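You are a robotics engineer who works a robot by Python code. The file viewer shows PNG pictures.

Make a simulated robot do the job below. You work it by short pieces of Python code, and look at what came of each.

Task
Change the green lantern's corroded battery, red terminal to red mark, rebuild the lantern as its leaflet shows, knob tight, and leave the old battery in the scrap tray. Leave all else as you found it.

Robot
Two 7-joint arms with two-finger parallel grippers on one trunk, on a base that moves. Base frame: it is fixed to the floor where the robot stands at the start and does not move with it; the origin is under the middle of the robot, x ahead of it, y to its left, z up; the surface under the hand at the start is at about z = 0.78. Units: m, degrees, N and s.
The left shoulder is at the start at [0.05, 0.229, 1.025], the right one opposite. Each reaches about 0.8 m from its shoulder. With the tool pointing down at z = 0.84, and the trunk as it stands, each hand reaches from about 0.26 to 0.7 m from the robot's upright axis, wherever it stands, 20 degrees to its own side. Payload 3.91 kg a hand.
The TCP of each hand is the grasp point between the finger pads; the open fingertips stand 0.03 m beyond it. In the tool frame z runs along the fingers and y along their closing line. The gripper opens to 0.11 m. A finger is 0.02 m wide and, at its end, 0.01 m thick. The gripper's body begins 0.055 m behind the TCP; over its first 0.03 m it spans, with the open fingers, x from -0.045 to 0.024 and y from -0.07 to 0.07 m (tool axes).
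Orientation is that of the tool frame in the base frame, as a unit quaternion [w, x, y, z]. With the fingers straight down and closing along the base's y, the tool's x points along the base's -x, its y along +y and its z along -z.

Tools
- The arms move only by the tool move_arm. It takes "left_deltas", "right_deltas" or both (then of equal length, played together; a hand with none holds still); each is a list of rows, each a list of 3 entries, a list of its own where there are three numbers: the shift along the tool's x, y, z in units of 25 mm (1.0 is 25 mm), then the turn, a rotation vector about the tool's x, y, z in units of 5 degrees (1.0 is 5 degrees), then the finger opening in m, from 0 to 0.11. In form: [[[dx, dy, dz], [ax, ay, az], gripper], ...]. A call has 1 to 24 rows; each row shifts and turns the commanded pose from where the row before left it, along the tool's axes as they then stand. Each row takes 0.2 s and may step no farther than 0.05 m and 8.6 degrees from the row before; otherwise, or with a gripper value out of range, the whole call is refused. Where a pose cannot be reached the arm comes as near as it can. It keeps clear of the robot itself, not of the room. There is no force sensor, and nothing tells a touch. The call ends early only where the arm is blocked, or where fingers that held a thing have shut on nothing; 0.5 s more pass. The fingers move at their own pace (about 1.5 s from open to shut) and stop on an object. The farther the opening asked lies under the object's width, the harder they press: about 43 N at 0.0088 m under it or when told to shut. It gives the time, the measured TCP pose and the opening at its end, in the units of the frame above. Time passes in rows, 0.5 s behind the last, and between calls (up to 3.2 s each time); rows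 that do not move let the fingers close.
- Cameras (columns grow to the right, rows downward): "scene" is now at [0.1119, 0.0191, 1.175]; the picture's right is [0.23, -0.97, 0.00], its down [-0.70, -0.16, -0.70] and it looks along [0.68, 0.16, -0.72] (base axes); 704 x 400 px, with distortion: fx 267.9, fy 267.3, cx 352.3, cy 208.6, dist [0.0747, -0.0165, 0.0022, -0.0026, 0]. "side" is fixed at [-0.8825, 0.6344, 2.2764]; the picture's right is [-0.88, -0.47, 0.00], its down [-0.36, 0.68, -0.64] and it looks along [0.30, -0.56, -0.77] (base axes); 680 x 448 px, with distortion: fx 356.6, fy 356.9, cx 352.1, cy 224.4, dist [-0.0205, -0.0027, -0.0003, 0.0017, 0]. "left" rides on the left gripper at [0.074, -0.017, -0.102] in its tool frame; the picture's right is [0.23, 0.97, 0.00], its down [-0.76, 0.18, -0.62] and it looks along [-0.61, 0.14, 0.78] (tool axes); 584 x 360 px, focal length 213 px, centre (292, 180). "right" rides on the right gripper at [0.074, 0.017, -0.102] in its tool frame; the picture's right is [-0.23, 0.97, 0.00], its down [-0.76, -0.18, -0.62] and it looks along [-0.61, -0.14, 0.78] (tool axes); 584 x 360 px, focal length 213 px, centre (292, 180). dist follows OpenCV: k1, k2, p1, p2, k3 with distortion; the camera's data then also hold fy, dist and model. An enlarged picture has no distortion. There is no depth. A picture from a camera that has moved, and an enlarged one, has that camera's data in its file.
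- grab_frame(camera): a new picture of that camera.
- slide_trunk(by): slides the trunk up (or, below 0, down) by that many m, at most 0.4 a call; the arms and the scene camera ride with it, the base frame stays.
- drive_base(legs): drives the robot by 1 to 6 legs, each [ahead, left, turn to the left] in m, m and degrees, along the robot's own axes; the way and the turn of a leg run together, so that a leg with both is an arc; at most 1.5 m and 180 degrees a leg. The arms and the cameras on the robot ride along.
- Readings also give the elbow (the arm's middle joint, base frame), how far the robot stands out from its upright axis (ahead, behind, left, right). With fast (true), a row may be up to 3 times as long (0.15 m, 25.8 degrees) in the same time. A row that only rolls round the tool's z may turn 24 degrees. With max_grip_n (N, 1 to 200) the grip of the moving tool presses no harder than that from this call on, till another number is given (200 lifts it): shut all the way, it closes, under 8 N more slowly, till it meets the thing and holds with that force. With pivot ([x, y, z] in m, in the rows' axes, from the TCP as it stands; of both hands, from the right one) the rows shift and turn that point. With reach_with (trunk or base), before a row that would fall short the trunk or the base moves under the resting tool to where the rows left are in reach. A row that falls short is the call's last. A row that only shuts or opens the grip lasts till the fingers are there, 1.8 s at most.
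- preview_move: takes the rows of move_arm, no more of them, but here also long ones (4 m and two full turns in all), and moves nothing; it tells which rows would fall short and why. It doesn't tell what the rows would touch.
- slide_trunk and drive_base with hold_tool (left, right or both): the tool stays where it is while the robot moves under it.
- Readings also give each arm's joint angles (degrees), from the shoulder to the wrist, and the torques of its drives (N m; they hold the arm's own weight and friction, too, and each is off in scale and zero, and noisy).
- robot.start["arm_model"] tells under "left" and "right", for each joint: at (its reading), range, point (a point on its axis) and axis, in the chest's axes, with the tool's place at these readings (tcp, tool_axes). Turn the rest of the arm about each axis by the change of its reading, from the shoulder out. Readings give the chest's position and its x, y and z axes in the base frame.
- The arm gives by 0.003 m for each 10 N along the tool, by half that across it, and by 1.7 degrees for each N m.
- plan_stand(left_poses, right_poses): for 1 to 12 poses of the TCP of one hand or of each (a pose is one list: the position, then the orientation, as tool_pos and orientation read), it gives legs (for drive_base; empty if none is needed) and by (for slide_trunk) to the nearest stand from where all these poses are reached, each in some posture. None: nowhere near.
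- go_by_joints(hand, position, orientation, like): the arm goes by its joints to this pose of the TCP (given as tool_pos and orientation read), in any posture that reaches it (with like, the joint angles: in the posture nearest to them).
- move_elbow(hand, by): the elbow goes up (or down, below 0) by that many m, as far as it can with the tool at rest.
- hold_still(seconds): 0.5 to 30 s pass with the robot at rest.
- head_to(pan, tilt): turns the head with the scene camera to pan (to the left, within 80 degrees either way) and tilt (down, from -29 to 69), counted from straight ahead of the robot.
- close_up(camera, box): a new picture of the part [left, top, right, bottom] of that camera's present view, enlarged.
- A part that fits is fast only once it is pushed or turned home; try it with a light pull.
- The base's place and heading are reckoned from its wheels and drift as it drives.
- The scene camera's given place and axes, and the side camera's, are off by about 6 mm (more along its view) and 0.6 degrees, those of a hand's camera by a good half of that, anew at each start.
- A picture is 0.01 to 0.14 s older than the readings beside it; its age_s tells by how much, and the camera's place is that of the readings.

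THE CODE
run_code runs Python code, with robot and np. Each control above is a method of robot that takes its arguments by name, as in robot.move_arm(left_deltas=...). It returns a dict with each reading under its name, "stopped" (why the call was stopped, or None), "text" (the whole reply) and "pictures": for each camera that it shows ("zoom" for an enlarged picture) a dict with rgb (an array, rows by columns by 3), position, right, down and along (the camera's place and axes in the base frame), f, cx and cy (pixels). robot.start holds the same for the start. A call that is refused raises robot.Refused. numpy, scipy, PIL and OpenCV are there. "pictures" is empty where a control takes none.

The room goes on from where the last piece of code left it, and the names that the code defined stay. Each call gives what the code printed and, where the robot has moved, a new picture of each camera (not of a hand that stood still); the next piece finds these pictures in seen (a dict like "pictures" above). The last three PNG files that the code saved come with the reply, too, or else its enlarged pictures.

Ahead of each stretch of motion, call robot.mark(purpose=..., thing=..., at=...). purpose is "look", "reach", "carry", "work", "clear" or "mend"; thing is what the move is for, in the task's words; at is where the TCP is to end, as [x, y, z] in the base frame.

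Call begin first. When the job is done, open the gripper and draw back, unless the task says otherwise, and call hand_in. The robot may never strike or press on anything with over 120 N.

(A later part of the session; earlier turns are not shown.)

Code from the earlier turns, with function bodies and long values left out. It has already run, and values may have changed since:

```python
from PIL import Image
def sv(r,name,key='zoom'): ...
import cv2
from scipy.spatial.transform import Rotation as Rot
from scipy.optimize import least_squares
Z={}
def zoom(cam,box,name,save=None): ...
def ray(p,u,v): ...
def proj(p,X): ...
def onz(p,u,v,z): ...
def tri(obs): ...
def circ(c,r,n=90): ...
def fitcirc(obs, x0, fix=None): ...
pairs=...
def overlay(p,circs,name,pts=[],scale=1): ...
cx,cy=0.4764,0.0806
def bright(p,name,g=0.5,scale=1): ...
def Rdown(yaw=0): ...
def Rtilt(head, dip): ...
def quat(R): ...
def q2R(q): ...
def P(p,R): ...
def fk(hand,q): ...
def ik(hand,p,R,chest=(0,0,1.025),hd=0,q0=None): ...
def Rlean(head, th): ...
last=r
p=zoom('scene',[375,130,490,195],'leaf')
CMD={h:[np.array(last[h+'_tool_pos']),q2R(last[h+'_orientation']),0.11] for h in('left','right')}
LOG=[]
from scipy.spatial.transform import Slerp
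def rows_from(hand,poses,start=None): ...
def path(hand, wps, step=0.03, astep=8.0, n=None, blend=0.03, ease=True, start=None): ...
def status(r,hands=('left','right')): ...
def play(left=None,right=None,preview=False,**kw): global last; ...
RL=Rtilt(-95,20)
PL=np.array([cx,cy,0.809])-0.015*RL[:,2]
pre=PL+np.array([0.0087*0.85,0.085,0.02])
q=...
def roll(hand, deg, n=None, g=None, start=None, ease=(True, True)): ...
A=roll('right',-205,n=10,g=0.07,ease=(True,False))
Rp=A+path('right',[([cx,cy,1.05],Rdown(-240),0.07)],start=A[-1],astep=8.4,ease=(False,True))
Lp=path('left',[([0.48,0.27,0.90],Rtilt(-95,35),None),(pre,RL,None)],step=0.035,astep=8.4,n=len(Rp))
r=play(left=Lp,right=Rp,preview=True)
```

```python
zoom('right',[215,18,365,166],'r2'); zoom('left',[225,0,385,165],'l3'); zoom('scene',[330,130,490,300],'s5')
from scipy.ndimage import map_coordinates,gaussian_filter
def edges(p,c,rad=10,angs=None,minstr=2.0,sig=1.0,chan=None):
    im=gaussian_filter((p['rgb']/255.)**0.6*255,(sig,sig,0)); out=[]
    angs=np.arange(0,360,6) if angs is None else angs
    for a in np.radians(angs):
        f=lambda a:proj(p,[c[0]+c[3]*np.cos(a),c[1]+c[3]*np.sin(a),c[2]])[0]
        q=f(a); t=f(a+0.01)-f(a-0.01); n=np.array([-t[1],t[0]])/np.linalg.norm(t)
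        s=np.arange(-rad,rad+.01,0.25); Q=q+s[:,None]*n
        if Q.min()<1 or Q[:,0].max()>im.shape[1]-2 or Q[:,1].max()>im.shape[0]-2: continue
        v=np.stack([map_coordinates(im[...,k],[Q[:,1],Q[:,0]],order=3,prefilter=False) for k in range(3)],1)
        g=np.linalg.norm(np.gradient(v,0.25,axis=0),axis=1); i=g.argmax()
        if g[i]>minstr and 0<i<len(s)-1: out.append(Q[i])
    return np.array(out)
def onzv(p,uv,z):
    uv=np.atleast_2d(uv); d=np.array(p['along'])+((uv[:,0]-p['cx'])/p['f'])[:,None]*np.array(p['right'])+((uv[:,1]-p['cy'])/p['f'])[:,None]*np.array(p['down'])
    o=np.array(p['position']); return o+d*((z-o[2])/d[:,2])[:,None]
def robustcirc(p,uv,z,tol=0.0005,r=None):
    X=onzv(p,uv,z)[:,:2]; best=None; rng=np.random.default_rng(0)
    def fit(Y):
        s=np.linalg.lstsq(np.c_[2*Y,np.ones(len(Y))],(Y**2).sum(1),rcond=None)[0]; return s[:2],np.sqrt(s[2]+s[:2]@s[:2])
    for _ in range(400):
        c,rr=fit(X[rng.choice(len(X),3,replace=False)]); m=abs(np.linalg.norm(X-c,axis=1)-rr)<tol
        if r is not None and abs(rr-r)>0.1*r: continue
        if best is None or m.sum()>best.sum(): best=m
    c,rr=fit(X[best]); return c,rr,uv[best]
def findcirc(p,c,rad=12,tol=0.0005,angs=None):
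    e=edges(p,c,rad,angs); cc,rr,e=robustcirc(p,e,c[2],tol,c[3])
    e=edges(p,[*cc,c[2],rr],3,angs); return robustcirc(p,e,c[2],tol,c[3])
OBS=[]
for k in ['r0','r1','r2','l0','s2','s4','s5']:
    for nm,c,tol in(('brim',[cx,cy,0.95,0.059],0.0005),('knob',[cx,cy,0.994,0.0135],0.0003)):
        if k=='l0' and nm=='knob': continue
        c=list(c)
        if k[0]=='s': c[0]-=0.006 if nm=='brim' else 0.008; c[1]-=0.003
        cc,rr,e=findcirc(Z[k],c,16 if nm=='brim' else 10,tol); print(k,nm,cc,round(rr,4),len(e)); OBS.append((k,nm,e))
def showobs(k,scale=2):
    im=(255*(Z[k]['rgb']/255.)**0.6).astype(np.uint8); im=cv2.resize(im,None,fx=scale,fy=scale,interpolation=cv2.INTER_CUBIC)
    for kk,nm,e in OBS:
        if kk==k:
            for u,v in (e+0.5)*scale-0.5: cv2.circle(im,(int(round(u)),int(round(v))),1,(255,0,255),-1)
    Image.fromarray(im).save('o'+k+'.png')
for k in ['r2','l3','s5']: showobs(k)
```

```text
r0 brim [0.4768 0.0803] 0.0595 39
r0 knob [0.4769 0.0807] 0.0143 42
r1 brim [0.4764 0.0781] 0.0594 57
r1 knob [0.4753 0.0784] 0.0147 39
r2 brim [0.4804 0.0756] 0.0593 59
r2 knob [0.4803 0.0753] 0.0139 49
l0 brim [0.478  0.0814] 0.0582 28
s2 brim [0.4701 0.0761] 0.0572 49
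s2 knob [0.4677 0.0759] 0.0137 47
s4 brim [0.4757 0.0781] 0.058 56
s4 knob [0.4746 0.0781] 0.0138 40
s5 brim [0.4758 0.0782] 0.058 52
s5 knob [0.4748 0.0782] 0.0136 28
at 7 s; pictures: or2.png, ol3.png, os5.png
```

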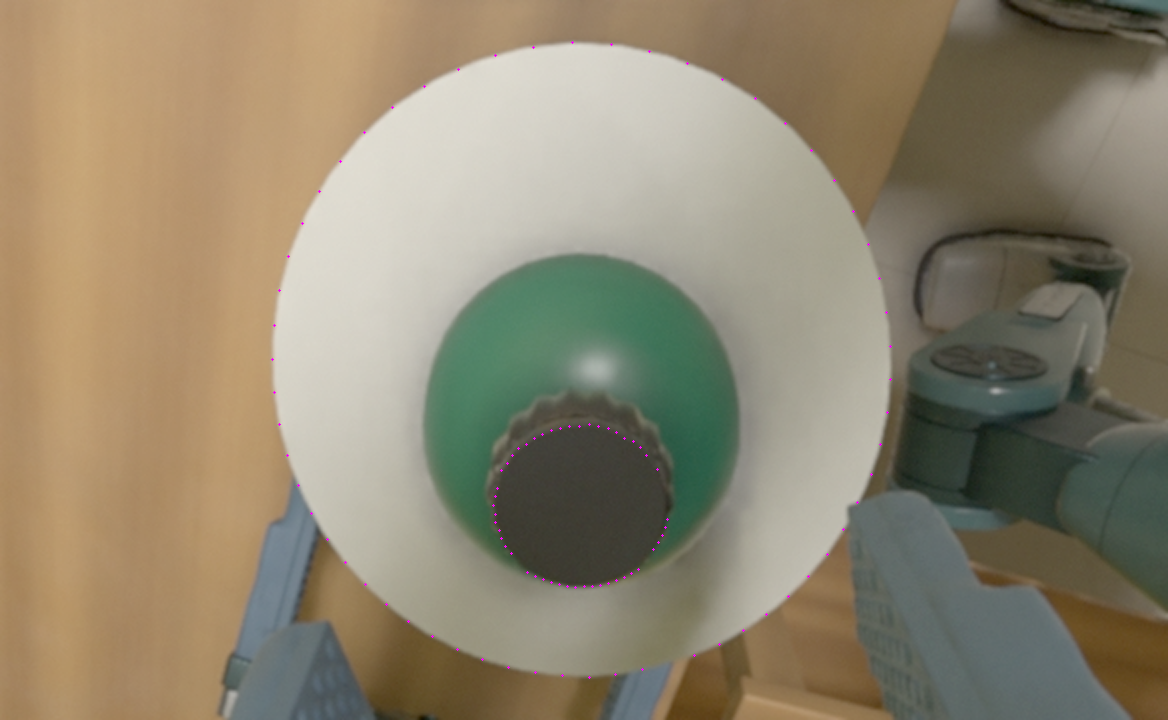

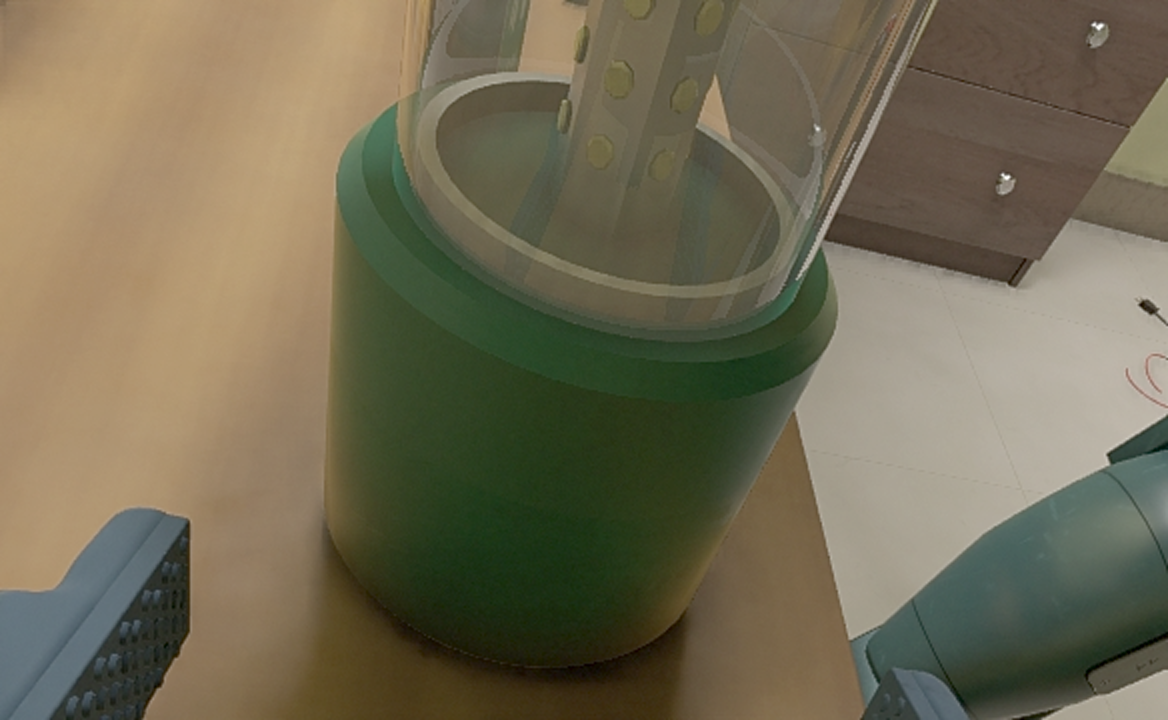

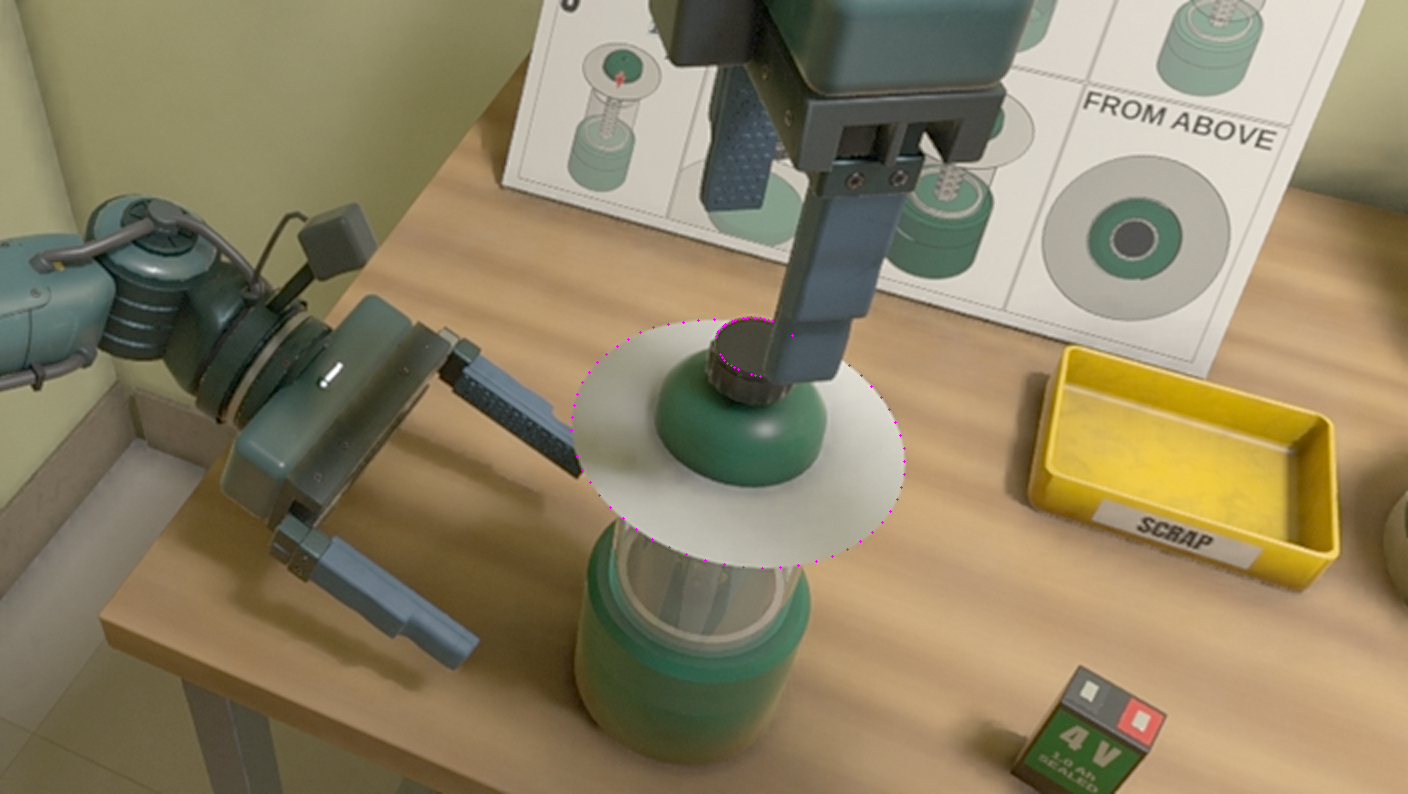

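```python
def toolpt(r,h,X): return np.array(r[h+'_tool_pos'])+q2R(r[h+'_orientation'])@np.array(X)
def tile(ps,name,pts=None,g=0.6,cols=2):
    ims=[]
    for i,p in enumerate(ps):
        im=(255*(p['rgb']/255.)**g).astype(np.uint8).copy()
        for X in (pts[i] if pts else []):
            u,v=proj(p,X)[0]
            if abs(u)<3000 and abs(v)<3000: cv2.drawMarker(im,(int(round(u)),int(round(v))),(255,0,255),cv2.MARKER_CROSS,7,1)
        ims.append(im)
    H=max(i.shape[0] for i in ims);W=max(i.shape[1] for i in ims); out=np.zeros((H*((len(ims)+cols-1)//cols),W*cols,3),np.uint8)
    for i,im in enumerate(ims): out[i//cols*H:i//cols*H+im.shape[0],i%cols*W:i%cols*W+im.shape[1]]=im
    Image.fromarray(out).save(name+'.png'); print(name,'tile',W,H)
tips=lambda r,h:[toolpt(r,h,[sx*0.01,sy*r[h+'_opening']/2,0.03]) for sx in(1,-1) for sy in(1,-1)]
ps=[zoom('left',[175,105,250,165],'lfa'),zoom('left',[335,140,410,200],'lfb'),zoom('right',[200,135,275,195],'rfa'),zoom('right',[315,108,390,168],'rfb')]
tile(ps,'t',[tips(last,'left')]*2+[tips(last,'right')]*2)
ps=[zoom('scene',[335,245,385,285],'sfa'),zoom('scene',[400,155,455,220],'sfb')]
tile(ps,'t2',[tips(last,'left'),tips(last,'right')])
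tile([Z['s4b'],Z['r1b'],Z['s4n'],Z['r1n']],'t3')
r2read=last
```

```text
t tile 584 360
t2 tile 704 397
t3 tile 704 397
at 7 s; pictures: sfb.png, t2.png, t3.png
```

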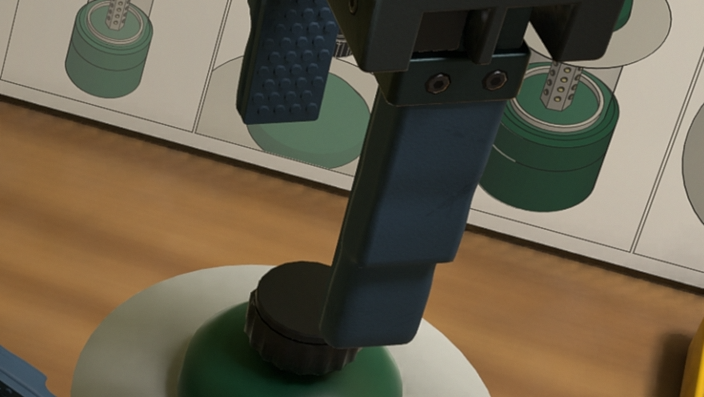

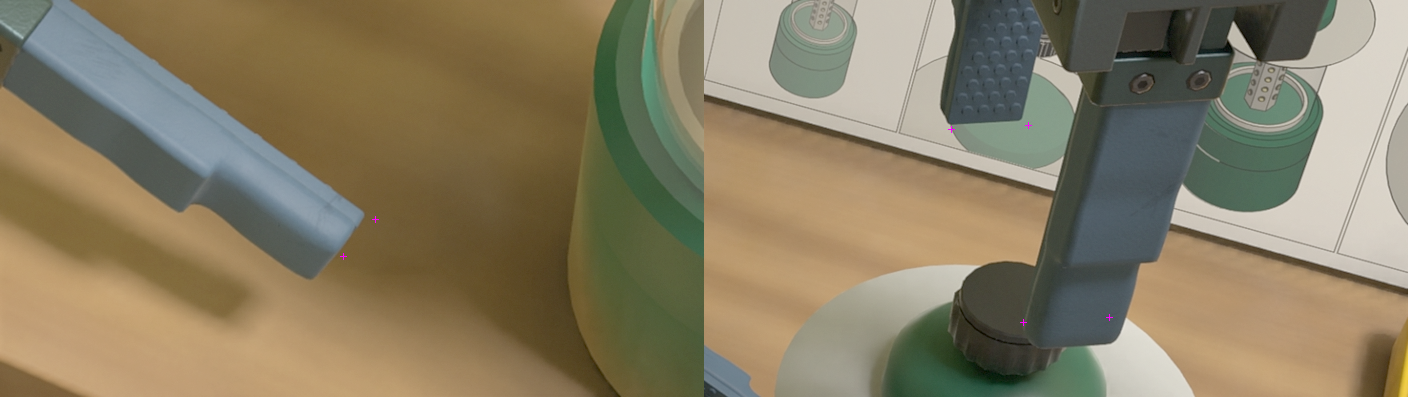

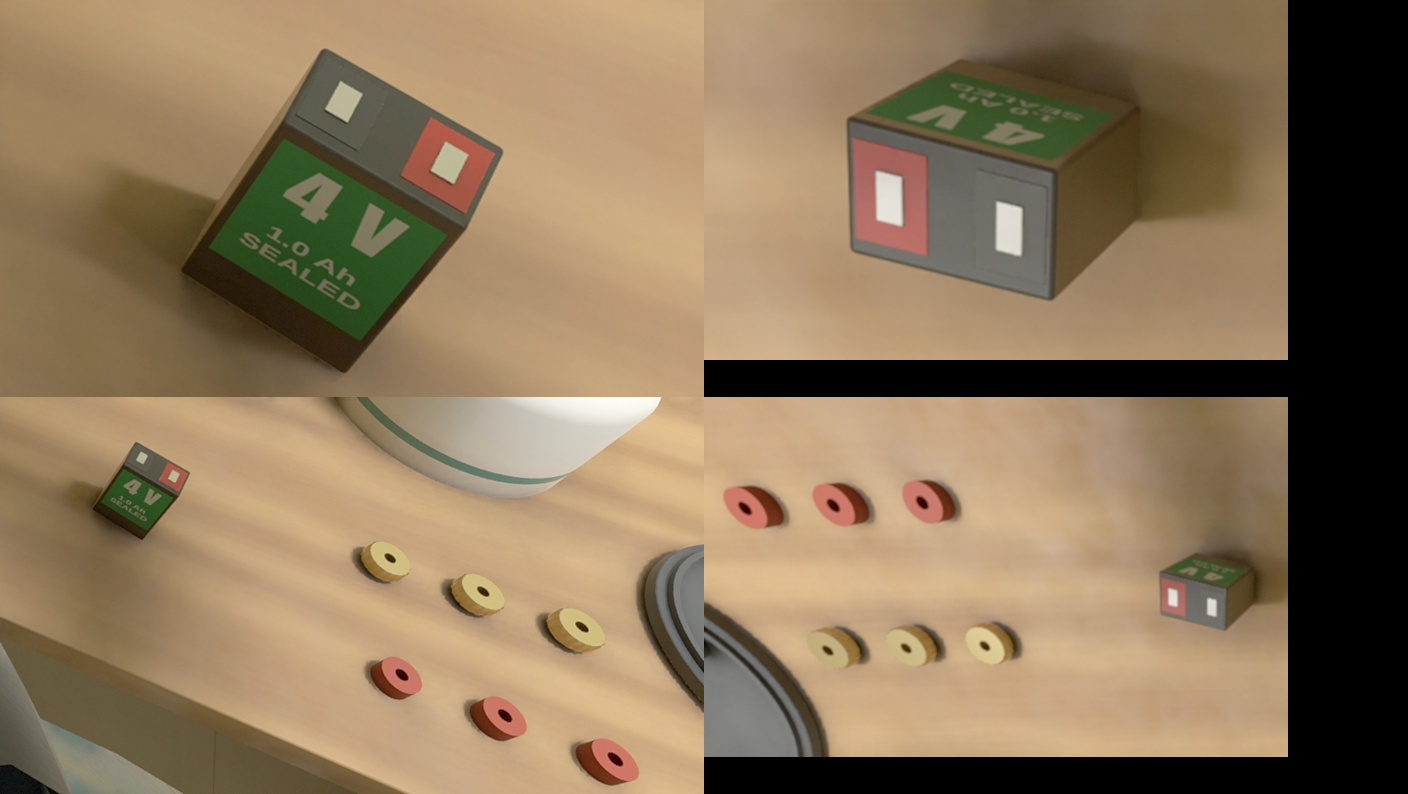

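View /workdir/runs/start0/t.png

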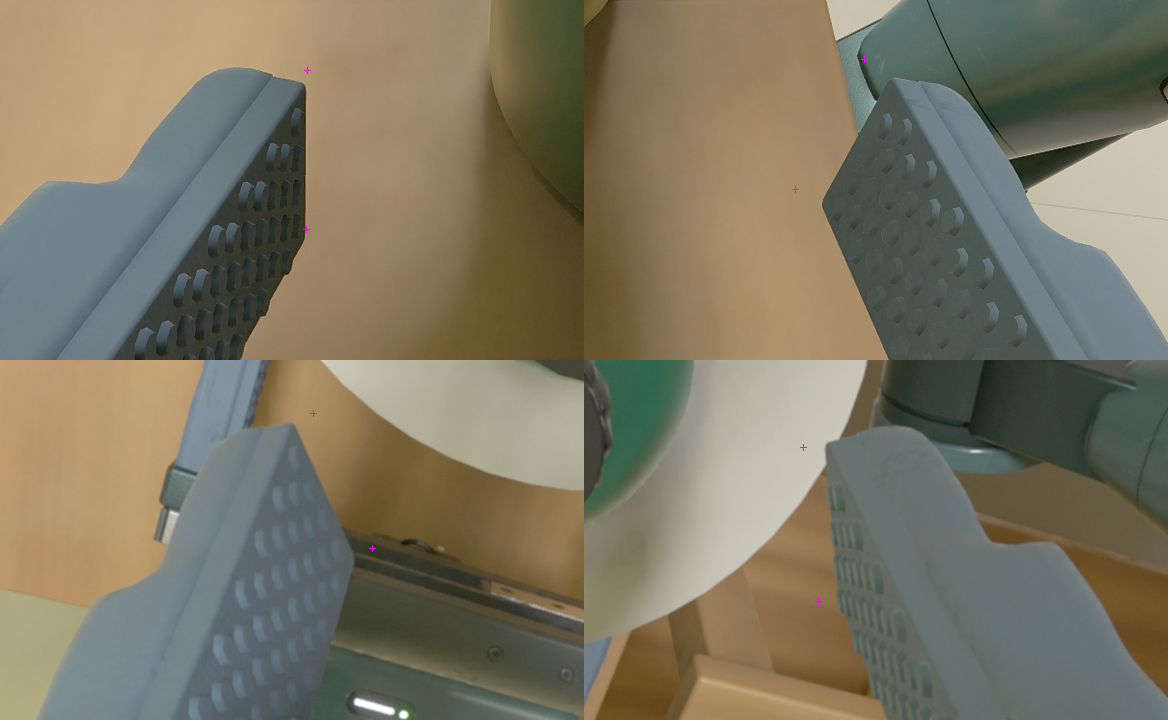

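```python
h2=lambda L:(np.array(L,float)+0.5)/2-0.5
OBS+=[('l3','cham',h2([(337,185),(365,255),(420,312),(500,360),(600,391),(690,402),(780,388),(835,325)])),('l3','bot',h2([(328,530),(370,596),(450,647),(540,666),(620,654),(680,620)])),
('l1','cham',h2([(320,84),(450,117),(600,218),(700,340),(755,450),(770,530),(745,612),(640,658)])),('l1','bot',h2([(760,125),(860,218),(925,335),(934,420),(905,505)])),
('s1','cham',h2([(398,240),(440,335),(560,420),(700,445),(850,420),(960,345),(996,260)])),('s1','bot',h2([(470,676),(560,730),(680,753),(800,735),(890,683)])),
('s4','cham',h2([(447,455),(480,540),(560,600),(660,621),(750,585),(794,495)])),('s4','bot',h2([(440,655),(500,720),(600,748),(680,727)]))]
PT=[]
for k,(a,b) in pairs.items(): PT+=[('sb',k,a),('rb',k,b)]
for k,a,b in zip(['red','blk','nearR','nearL','farR','farL','botR','botL'],[(449,163),(343,101),(467,225),(284,119),(503,150),(324,48),(346,374),(181,268)],[(185,198),(305,228),(143,118),(354,169),(147,250),(349,300),(259,60),(434,104)]): PT+=[('s4b',k,a),('r1b',k,b)]
for k,a,b in zip(['y1','y2','y3','n1','n2','n3'],[(390,161),(483,195),(582,230),(402,278),(505,319),(615,362)],[(280,249),(202,251),(123,253),(218,105),(129,108),(41,111)]): PT+=[('s4n',k,a),('r1n',k,b)]
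FT=[]
for k,h,uv in [('lfa','left',(305,84)),('lfa','left',(305,240)),('lfb','left',(308,77)),('lfb','left',(238,205)),('rfa','right',(293,63)),('rfa','right',(354,199)),('rfb','right',(241,83)),('rfb','right',(255,238)),('sfa','left',(364,213)),('sfb','right',(247,124)),('sfb','right',(317,120))]:
    sg=[(sx,sy) for sx in(1,-1) for sy in(1,-1)]; i=np.argmin(np.linalg.norm(proj(Z[k],np.array(tips(r2read,h)))-uv,axis=1)); FT.append((k,h,sg[i],uv,r2read))
GROUP={**{k:'r0' for k in['r0','rb']},**{k:'l0' for k in['l0','l1']},**{k:'s0' for k in['s0','s1','s2','sb']},**{k:'r1' for k in['r1','r1b','r1n']},**{k:'s1' for k in['s4','s4b','s4n','s5','sfa','sfb']},**{k:'r2' for k in['r2','rfa','rfb']},**{k:'l2' for k in['l3','lfa','lfb']}}
def adj(p,x):
    B=np.stack([p['right'],p['down'],p['along']],1); U,_,V=np.linalg.svd(B); B=U@V; B2=B@Rot.from_rotvec(x[3:6]).as_matrix(); q=dict(p)
    q['position']=np.array(p['position'])+B@x[:3]; q['right'],q['down'],q['along']=B2.T; return q
CIR0=dict(brim=[0.95,0.059],knob=[0.994,0.014],cham=[0.85,0.044],bot=[0.78,0.044])
def bundle():
    V={}
    for c in 'slr': V['cam'+c]=np.zeros(6)
    for g in set(GROUP.values()): V['g'+g]=np.zeros(6)
    V['odo']=np.zeros(3); V['ax']=np.array([0.478,0.078]); V['fin']=np.array([0.01,0.001,0.03])
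    for k,v in CIR0.items(): V[k]=np.array(v,float)
    V['hoodoff']=np.zeros(2)
    for k in set(n for _,n,_ in PT): V['p'+k]=tri([(Z[kk],*uv) for kk,n,uv in PT if n==k])[0]
    keys=list(V); idx=np.cumsum([0]+[len(V[k]) for k in keys])
    un=lambda x:{k:x[idx[i]:idx[i+1]] for i,k in enumerate(keys)}
    def res(x,rep=False):
        v=un(x); out=[]; C={}
        for k,g in GROUP.items():
            p=adj(Z[k],v['cam'+k[0]]+v['g'+g])
            if g[1:]=='0':
                Ro=Rot.from_rotvec([0,0,v['odo'][2]]).as_matrix(); p['position']=Ro@p['position']+[*v['odo'][:2],0]
                for a in('right','down','along'): p[a]=Ro@p[a]
            C[k]=p
        for k,nm,e in OBS:
            X=onzv(C[k],e,v[nm][0]); d=np.linalg.norm(X[:,:2]-v['ax']-(v['hoodoff'] if nm=='brim' else 0),axis=1)-v[nm][1]; out.append(d/0.0004*np.sqrt(min(1,8/len(e))))
            if rep: print(k,nm,round(d.mean()*1e3,2),round(d.std()*1e3,2),end='; ')
        for k,n,uv in PT:
            p=C[k]; out.append((proj(p,v['p'+n])[0]-uv)/p['f']/0.001)
        for k,h,(sx,sy),uv,rd in FT:
            p=C[k] if k[0]=='s' else adj(Z[k],v['cam'+k[0]]); f=v['fin']
            d=(proj(p,toolpt(rd,h,[sx*f[0],sy*(rd[h+'_opening']/2+f[1]),f[2]]))[0]-uv)/p['f']/(0.003 if k[0]=='s' else 0.0012); out.append(d)
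            if rep: print(k,np.round(d,1),end='; ')
        for c,s in zip('slr',(1,.58,.58)): out.append(v['cam'+c]/(s*np.array([.004,.004,.006,.007,.007,.007])))
        for g in set(GROUP.values()): out.append(v['g'+g]/np.array([.0006]*3+[.0015]*3))
        out+= [v['odo']/[.002,.002,.004],(v['fin']-[0.01,0.001,0.03])/[.001,.001,.0007],v['hoodoff']/0.0005]
        return np.concatenate(out)
    s=least_squares(res,np.concatenate([V[k] for k in keys]),x_scale=0.001,loss='soft_l1',f_scale=2); res(s.x,True)
    sd=un(np.sqrt(np.diag(np.linalg.inv(s.jac.T@s.jac)))); v=un(s.x); print('\ncost',s.cost)
    for k in keys:
        if k[0]!='g': print(k,v[k],'+-',sd[k])
    return v
BA=bundle()
cal=lambda k:adj(Z[k],BA['cam'+k[0]])
```

```text
r0 brim 0.03 0.13; r0 knob -0.01 0.12; r1 brim 0.04 0.2; r1 knob 0.43 0.34; r2 brim 0.07 0.11; r2 knob -0.28 0.17; l0 brim -0.02 0.13; s2 brim -0.04 0.21; s2 knob 0.08 0.22; s4 brim -0.03 0.13; s4 knob -0.05 0.19; s5 brim -0.04 0.22; s5 knob -0.15 0.14; l3 cham 0.11 0.28; l3 bot -0.26 0.43; l1 cham -0.03 0.56; l1 bot 0.08 0.27; s1 cham -0.15 0.44; s1 bot 0.08 0.23; s4 cham 0.01 0.39; s4 bot 0.11 0.86; lfa [0.3 0.3]; lfa [-0.2 -0.2]; lfb [-0.4  0.5]; lfb [-0.1 -0.8]; rfa [-0.3 -0.6]; rfa [-0.1 -0.4]; rfb [ 0.2 -0.2]; rfb [0.5 1.3]; sfa [0.5 0.7]; sfb [-0.3 -0.2]; sfb [ 0.4 -0.2]; 
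cost 65.33801310234391
cams [ 0.0001  0.0006 -0.0007  0.0019 -0.0002  0.0014] +- [0.0013 0.001  0.0014 0.0021 0.0028 0.0026]
caml [-0.0015 -0.0019  0.0022 -0.0013 -0.001  -0.0005] +- [0.0004 0.0005 0.0007 0.0023 0.0022 0.0014]
camr [ 0.0005 -0.0005  0.0068  0.0047 -0.0042  0.0054] +- [0.0003 0.0005 0.0009 0.0023 0.0022 0.0019]
odo [-0.     -0.0002  0.0003] +- [0.0007 0.0011 0.0022]
ax [0.4793 0.0776] +- [0.0004 0.0004]
fin [0.0096 0.0008 0.0293] +- [0.0001 0.0002 0.0006]
brim [0.9453 0.0589] +- [0.0007 0.0002]
knob [0.9893 0.0141] +- [0.0007 0.0001]
cham [0.8514 0.0455] +- [0.0007 0.0002]
bot [0.7836 0.046 ] +- [0.0009 0.0003]
hoodoff [0.0003 0.    ] +- [0.0002 0.0001]
pfarR [ 0.505  -0.1049  0.8417] +- [0.0009 0.0009 0.0014]
pn1 [ 0.4552 -0.24    0.7927] +- [0.0011 0.0016 0.0021]
pn3 [ 0.4553 -0.3393  0.7932] +- [0.0013 0.0023 0.0025]
pfarL [ 0.5141 -0.0718  0.8413] +- [0.0009 0.0007 0.0013]
pbotL [ 0.4931 -0.0662  0.7822] +- [0.0009 0.0007 0.0016]
py3 [ 0.5297 -0.3392  0.7957] +- [0.0016 0.0026 0.0028]
pbotR [ 0.485  -0.0994  0.7802] +- [0.0009 0.0009 0.0017]
pblk [ 0.502  -0.076   0.8429] +- [0.0008 0.0007 0.0013]
py2 [ 0.5301 -0.2901  0.7945] +- [0.0015 0.0022 0.0026]
py1 [ 0.5299 -0.2399  0.7954] +- [0.0014 0.0018 0.0025]
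pn2 [ 0.4552 -0.2899  0.7927] +- [0.0012 0.0019 0.0023]
pred [ 0.4967 -0.0953  0.8428] +- [0.0009 0.0008 0.0014]
pnearL [ 0.4934 -0.066   0.842 ] +- [0.0008 0.0007 0.0013]
pnearR [ 0.4847 -0.0992  0.8421] +- [0.0008 0.0008 0.0014]
at 7 s; pictures: none, as the robot has not moved
```

```python
cx,cy=BA['ax']
CMD['left'][0]=np.array(last['left_tool_pos']); 
PL=np.array([cx,cy,0.810])-0.015*RL[:,2]
Lp=path('left',[(PL-0.03*RL[:,2],None,None),(PL,None,None)],step=0.02)
Rp=path('right',[([cx,cy,1.009],None,0.046)],n=len(Lp))
robot.mark(purpose="reach",thing="green lantern's base and knob",at=[float(x) for x in PL])
play(left=Lp,right=Rp)
zoom('right',[220,90,370,230],'r3'); zoom('left',[170,0,430,240],'l4'); zoom('scene',[365,180,475,300],'s6')
M=[(cx,cy,*BA[k]) for k in CIR0]
for k in('r3','l4','s6'):
    q=cal(k); q['rgb']=(255*(q['rgb']/255.)**0.6).astype(np.uint8); overlay(q,M,'o'+k,scale=2)
```

```text
left pos [0.4807, 0.0931, 0.8171] err mm [0.2 1.4 2. ] deg [ 0.2 -0.   0.2] open 0.1102 
   q [54.8, 30.0, -81.8, 76.2, -41.2, 55.7, -96.6] tau [12.8, 0.16, 5.65, 2.99, 0.63, -0.06, 0.05]
right pos [0.4795, 0.0765, 1.0103] err mm [ 0.2 -1.1  1.3] deg [ 0.1  0.2 -0. ] open 0.046 
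   q [121.4, 13.7, -116.2, 96.6, -59.9, 71.1, 142.7] tau [12.89, 1.17, 3.97, -1.56, -0.07, 0.1, 0.08]
t 8.9 stopped None chest [0.0575, 0.0067, 1.1356]
at 9 s; pictures: scene, right, left, side, or3.png, ol4.png, os6.png
```

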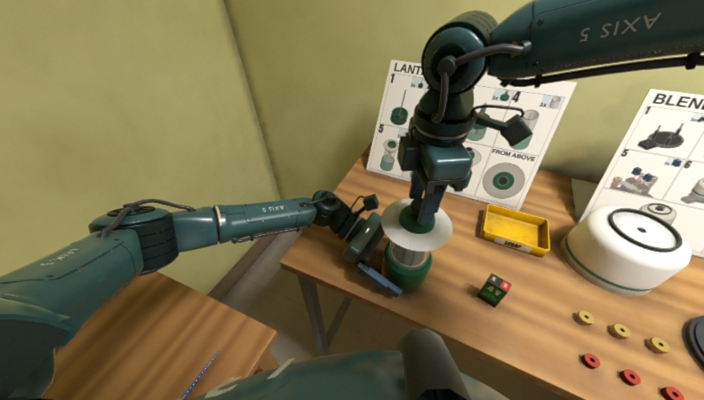

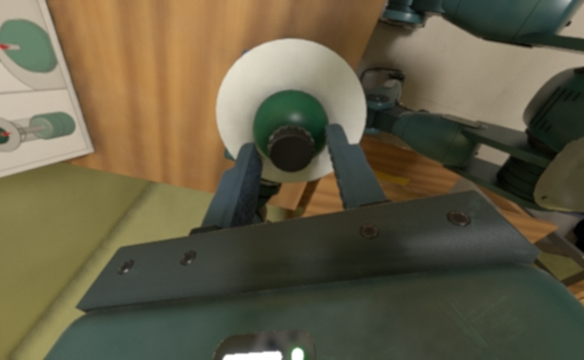

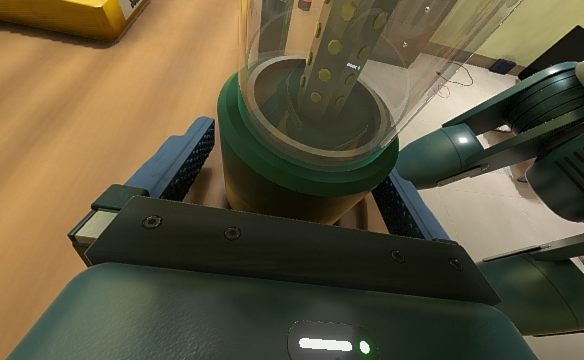

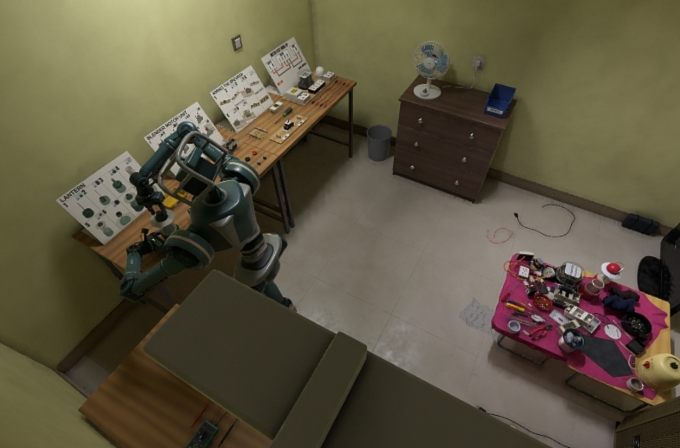

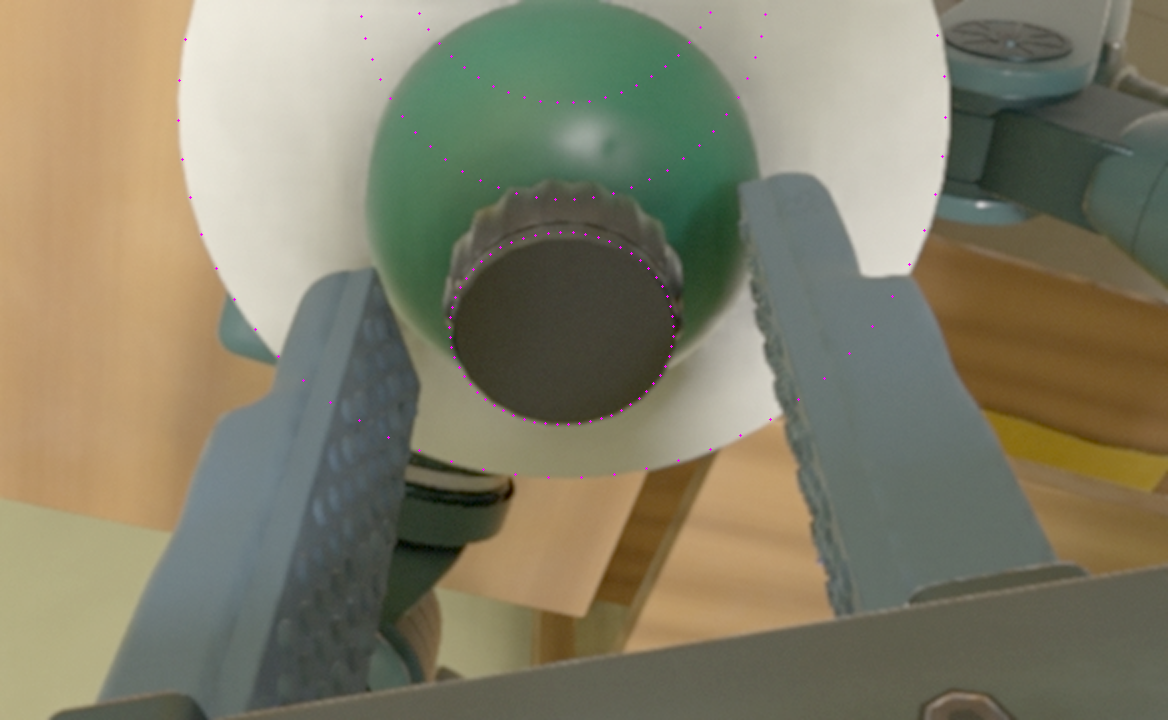

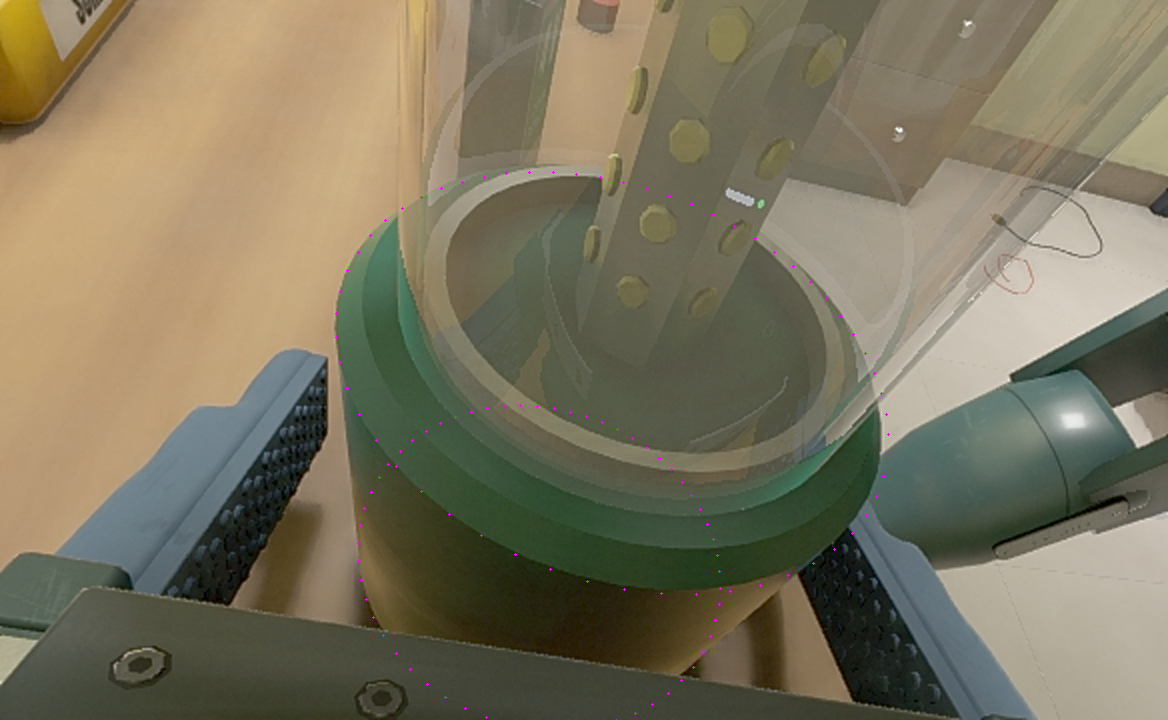

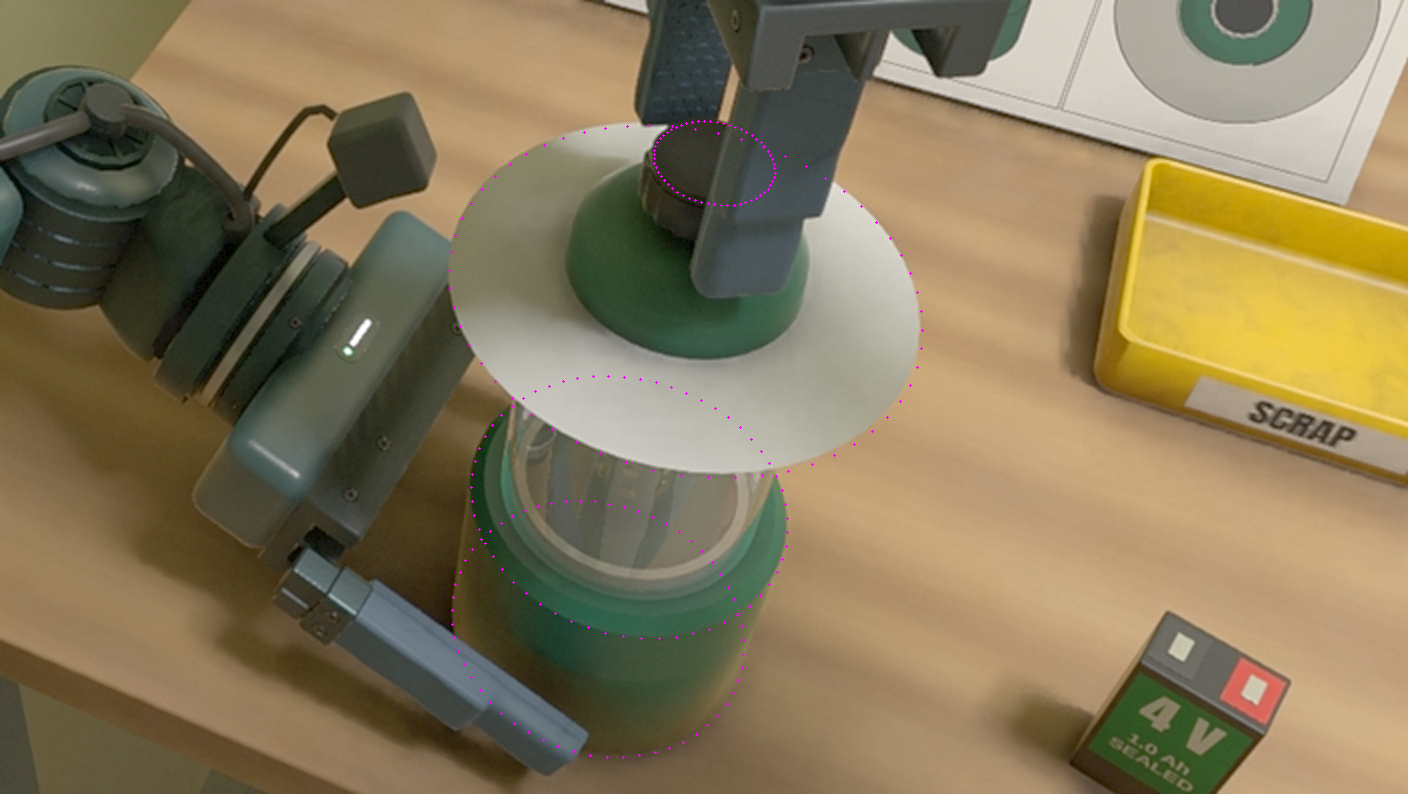

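```python
def oncyl(p,u,v,r,c=None):
    o,d=ray(p,u,v); c=np.array([cx,cy] if c is None else c); a=d[:2]@d[:2]; b=2*d[:2]@(o[:2]-c); cc=(o[:2]-c)@(o[:2]-c)-r*r
    return o+d*(-b-np.sqrt(b*b-4*a*cc))/(2*a)
print('seam',oncyl(cal('s1'),350,283,0.0455),'bottom',oncyl(cal('s1'),340,376.5,0.0455))
print('knob ribs top/bottom',oncyl(cal('s2'),367,109,0.015),oncyl(cal('s2'),367,152,0.015),'dome base',oncyl(cal('s2'),362,276,0.029))
hold=lambda h,g,n=1:[(CMD[h][0],CMD[h][1],g)]*n
robot.mark(purpose="reach",thing="green lantern's base",at=[float(x) for x in PL])
play(left=hold('left',0.0))
zoom('right',[205,30,380,195],'r4')
for k in('r3','r4'):
    for nm in('brim','knob'): print(k,nm,findcirc(cal(k),[cx,cy,*BA[nm]],10,0.0003)[:2])
```

```text
seam [0.4351 0.0667 0.8248] bottom [0.4348 0.0682 0.7813]
knob ribs top/bottom [0.4646 0.0745 0.9867] [0.4647 0.074  0.9755] dome base [0.4509 0.0716 0.9498]
left pos [0.4809, 0.0935, 0.8171] err mm [0.4 1.8 2. ] deg [-0.1 -0.2  0.3] open 0.0913 
   q [54.5, 30.0, -81.5, 76.1, -41.1, 55.7, -97.0] tau [13.15, -0.1, 5.56, 2.79, 0.57, 0.01, 0.06]
right pos [0.4796, 0.0767, 1.0107] err mm [ 0.3 -0.9  1.7] deg [ 0.2  0.  -0. ] open 0.046 
   q [121.4, 13.7, -116.1, 96.6, -59.9, 71.1, 142.7] tau [12.55, 1.57, 3.86, -2.09, -0.07, 0.05, 0.05]
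t 10.0 stopped None chest [0.0575, 0.0068, 1.1356]
r3 brim (array([0.479 , 0.0777]), np.float64(0.059257820349156144))
r3 knob (array([0.4788, 0.0779]), np.float64(0.013717728409944615))
r4 brim (array([0.479 , 0.0779]), np.float64(0.05930800805818739))
r4 knob (array([0.479 , 0.0779]), np.float64(0.01366746408730869))
at 10 s; pictures: scene, left, side, r4.png
```

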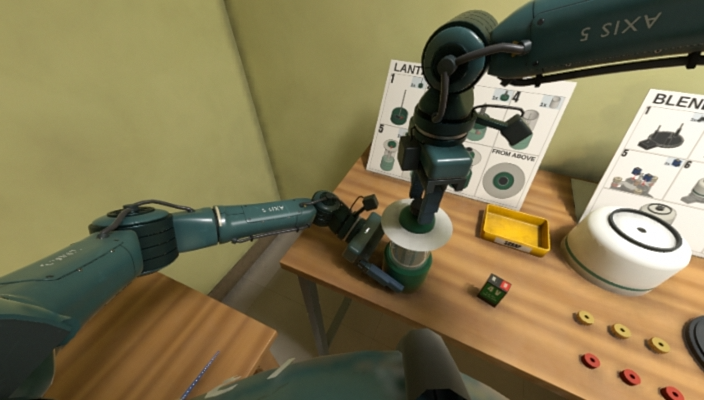

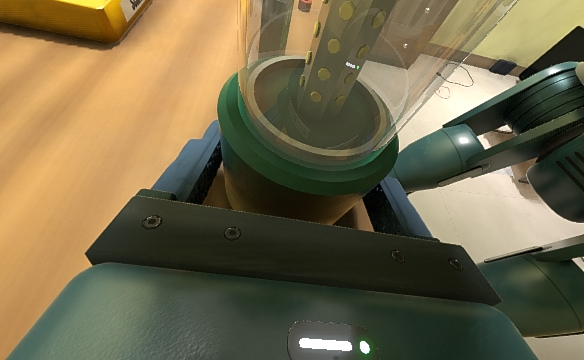

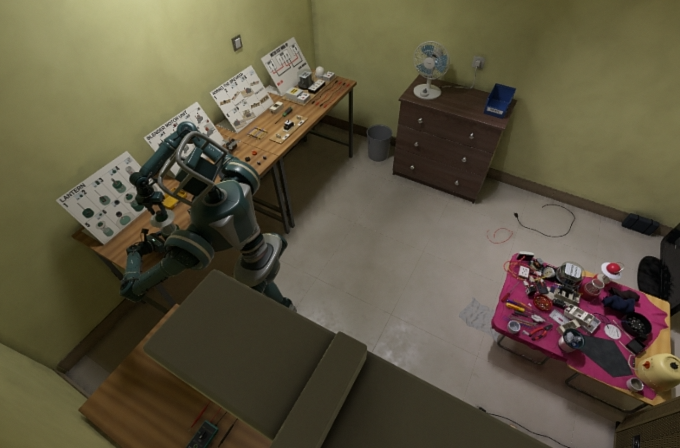

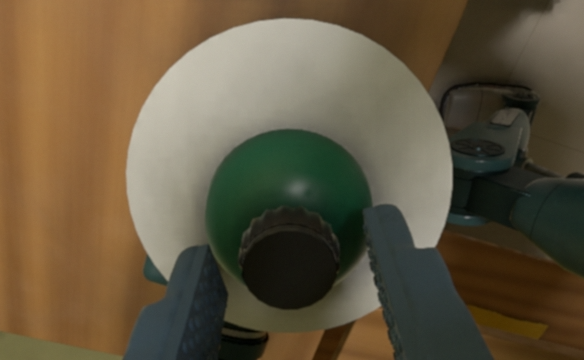

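```python
KP=np.array([cx-0.0002,cy+0.0008,1.005])
robot.mark(purpose="reach",thing="lantern's knob",at=KP.tolist())
play(right=[(KP,CMD['right'][1],0.046),(KP,CMD['right'][1],0.0)])
zoom('left',[170,0,430,240],'l5'); zoom('scene',[395,190,445,240],'s7'); zoom('right',[205,30,380,195],'r5')
robot.mark(purpose="work",thing="lantern's knob",at=KP.tolist())
play(right=roll('right',70,n=5))
zoom('left',[170,0,430,240],'l6'); zoom('scene',[395,190,445,240],'s8'); zoom('right',[205,30,380,195],'r6')
tile([Z[k] for k in('l5','l6','s7','s8','r5','r6')],'t')
import os,time
def only(*names):
    for f in os.listdir('.'):
        if f.endswith('.png') and f[:-4] not in names: os.remove(f)
only('t')
```

```text
left pos [0.4809, 0.0934, 0.8171] err mm [0.4 1.7 2. ] deg [-0.1 -0.2  0.1] open 0.0913 
   q [54.5, 30.0, -81.5, 76.1, -41.1, 55.8, -97.0] tau [12.36, -0.55, 5.64, 2.33, 0.66, 0.15, -0.01]
right pos [0.4788, 0.0787, 1.0055] err mm [-0.3  0.3  0.5] deg [ 0.2  0.  -0. ] open 0.0285 
   q [121.0, 13.4, -116.3, 96.6, -60.2, 70.7, 142.9] tau [12.47, 1.13, 4.57, -1.89, 0.0, 0.25, 0.06]
t 10.9 stopped None chest [0.0575, 0.0068, 1.1356]
left pos [0.481, 0.0935, 0.8172] err mm [0.5 1.8 2.1] deg [-0.2 -0.   0.3] open 0.0913 
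   q [55.5, 30.1, -83.3, 76.0, -39.2, 55.2, -97.8] tau [12.73, -0.83, 5.65, 3.39, 0.6, 0.27, -0.17]
right pos [0.4783, 0.078, 1.0062] err mm [-0.8 -0.4  1.2] deg [-0.1  0.3 -0. ] open 0.0285 
   q [114.2, 15.9, -108.1, 96.2, -67.2, 77.6, 76.1] tau [13.54, 0.4, 4.98, -1.75, -0.38, -0.18, 0.09]
t 12.4 stopped None chest [0.0574, 0.0067, 1.1358]
t tile 704 397
at 12 s; pictures: scene, right, side, t.png
```

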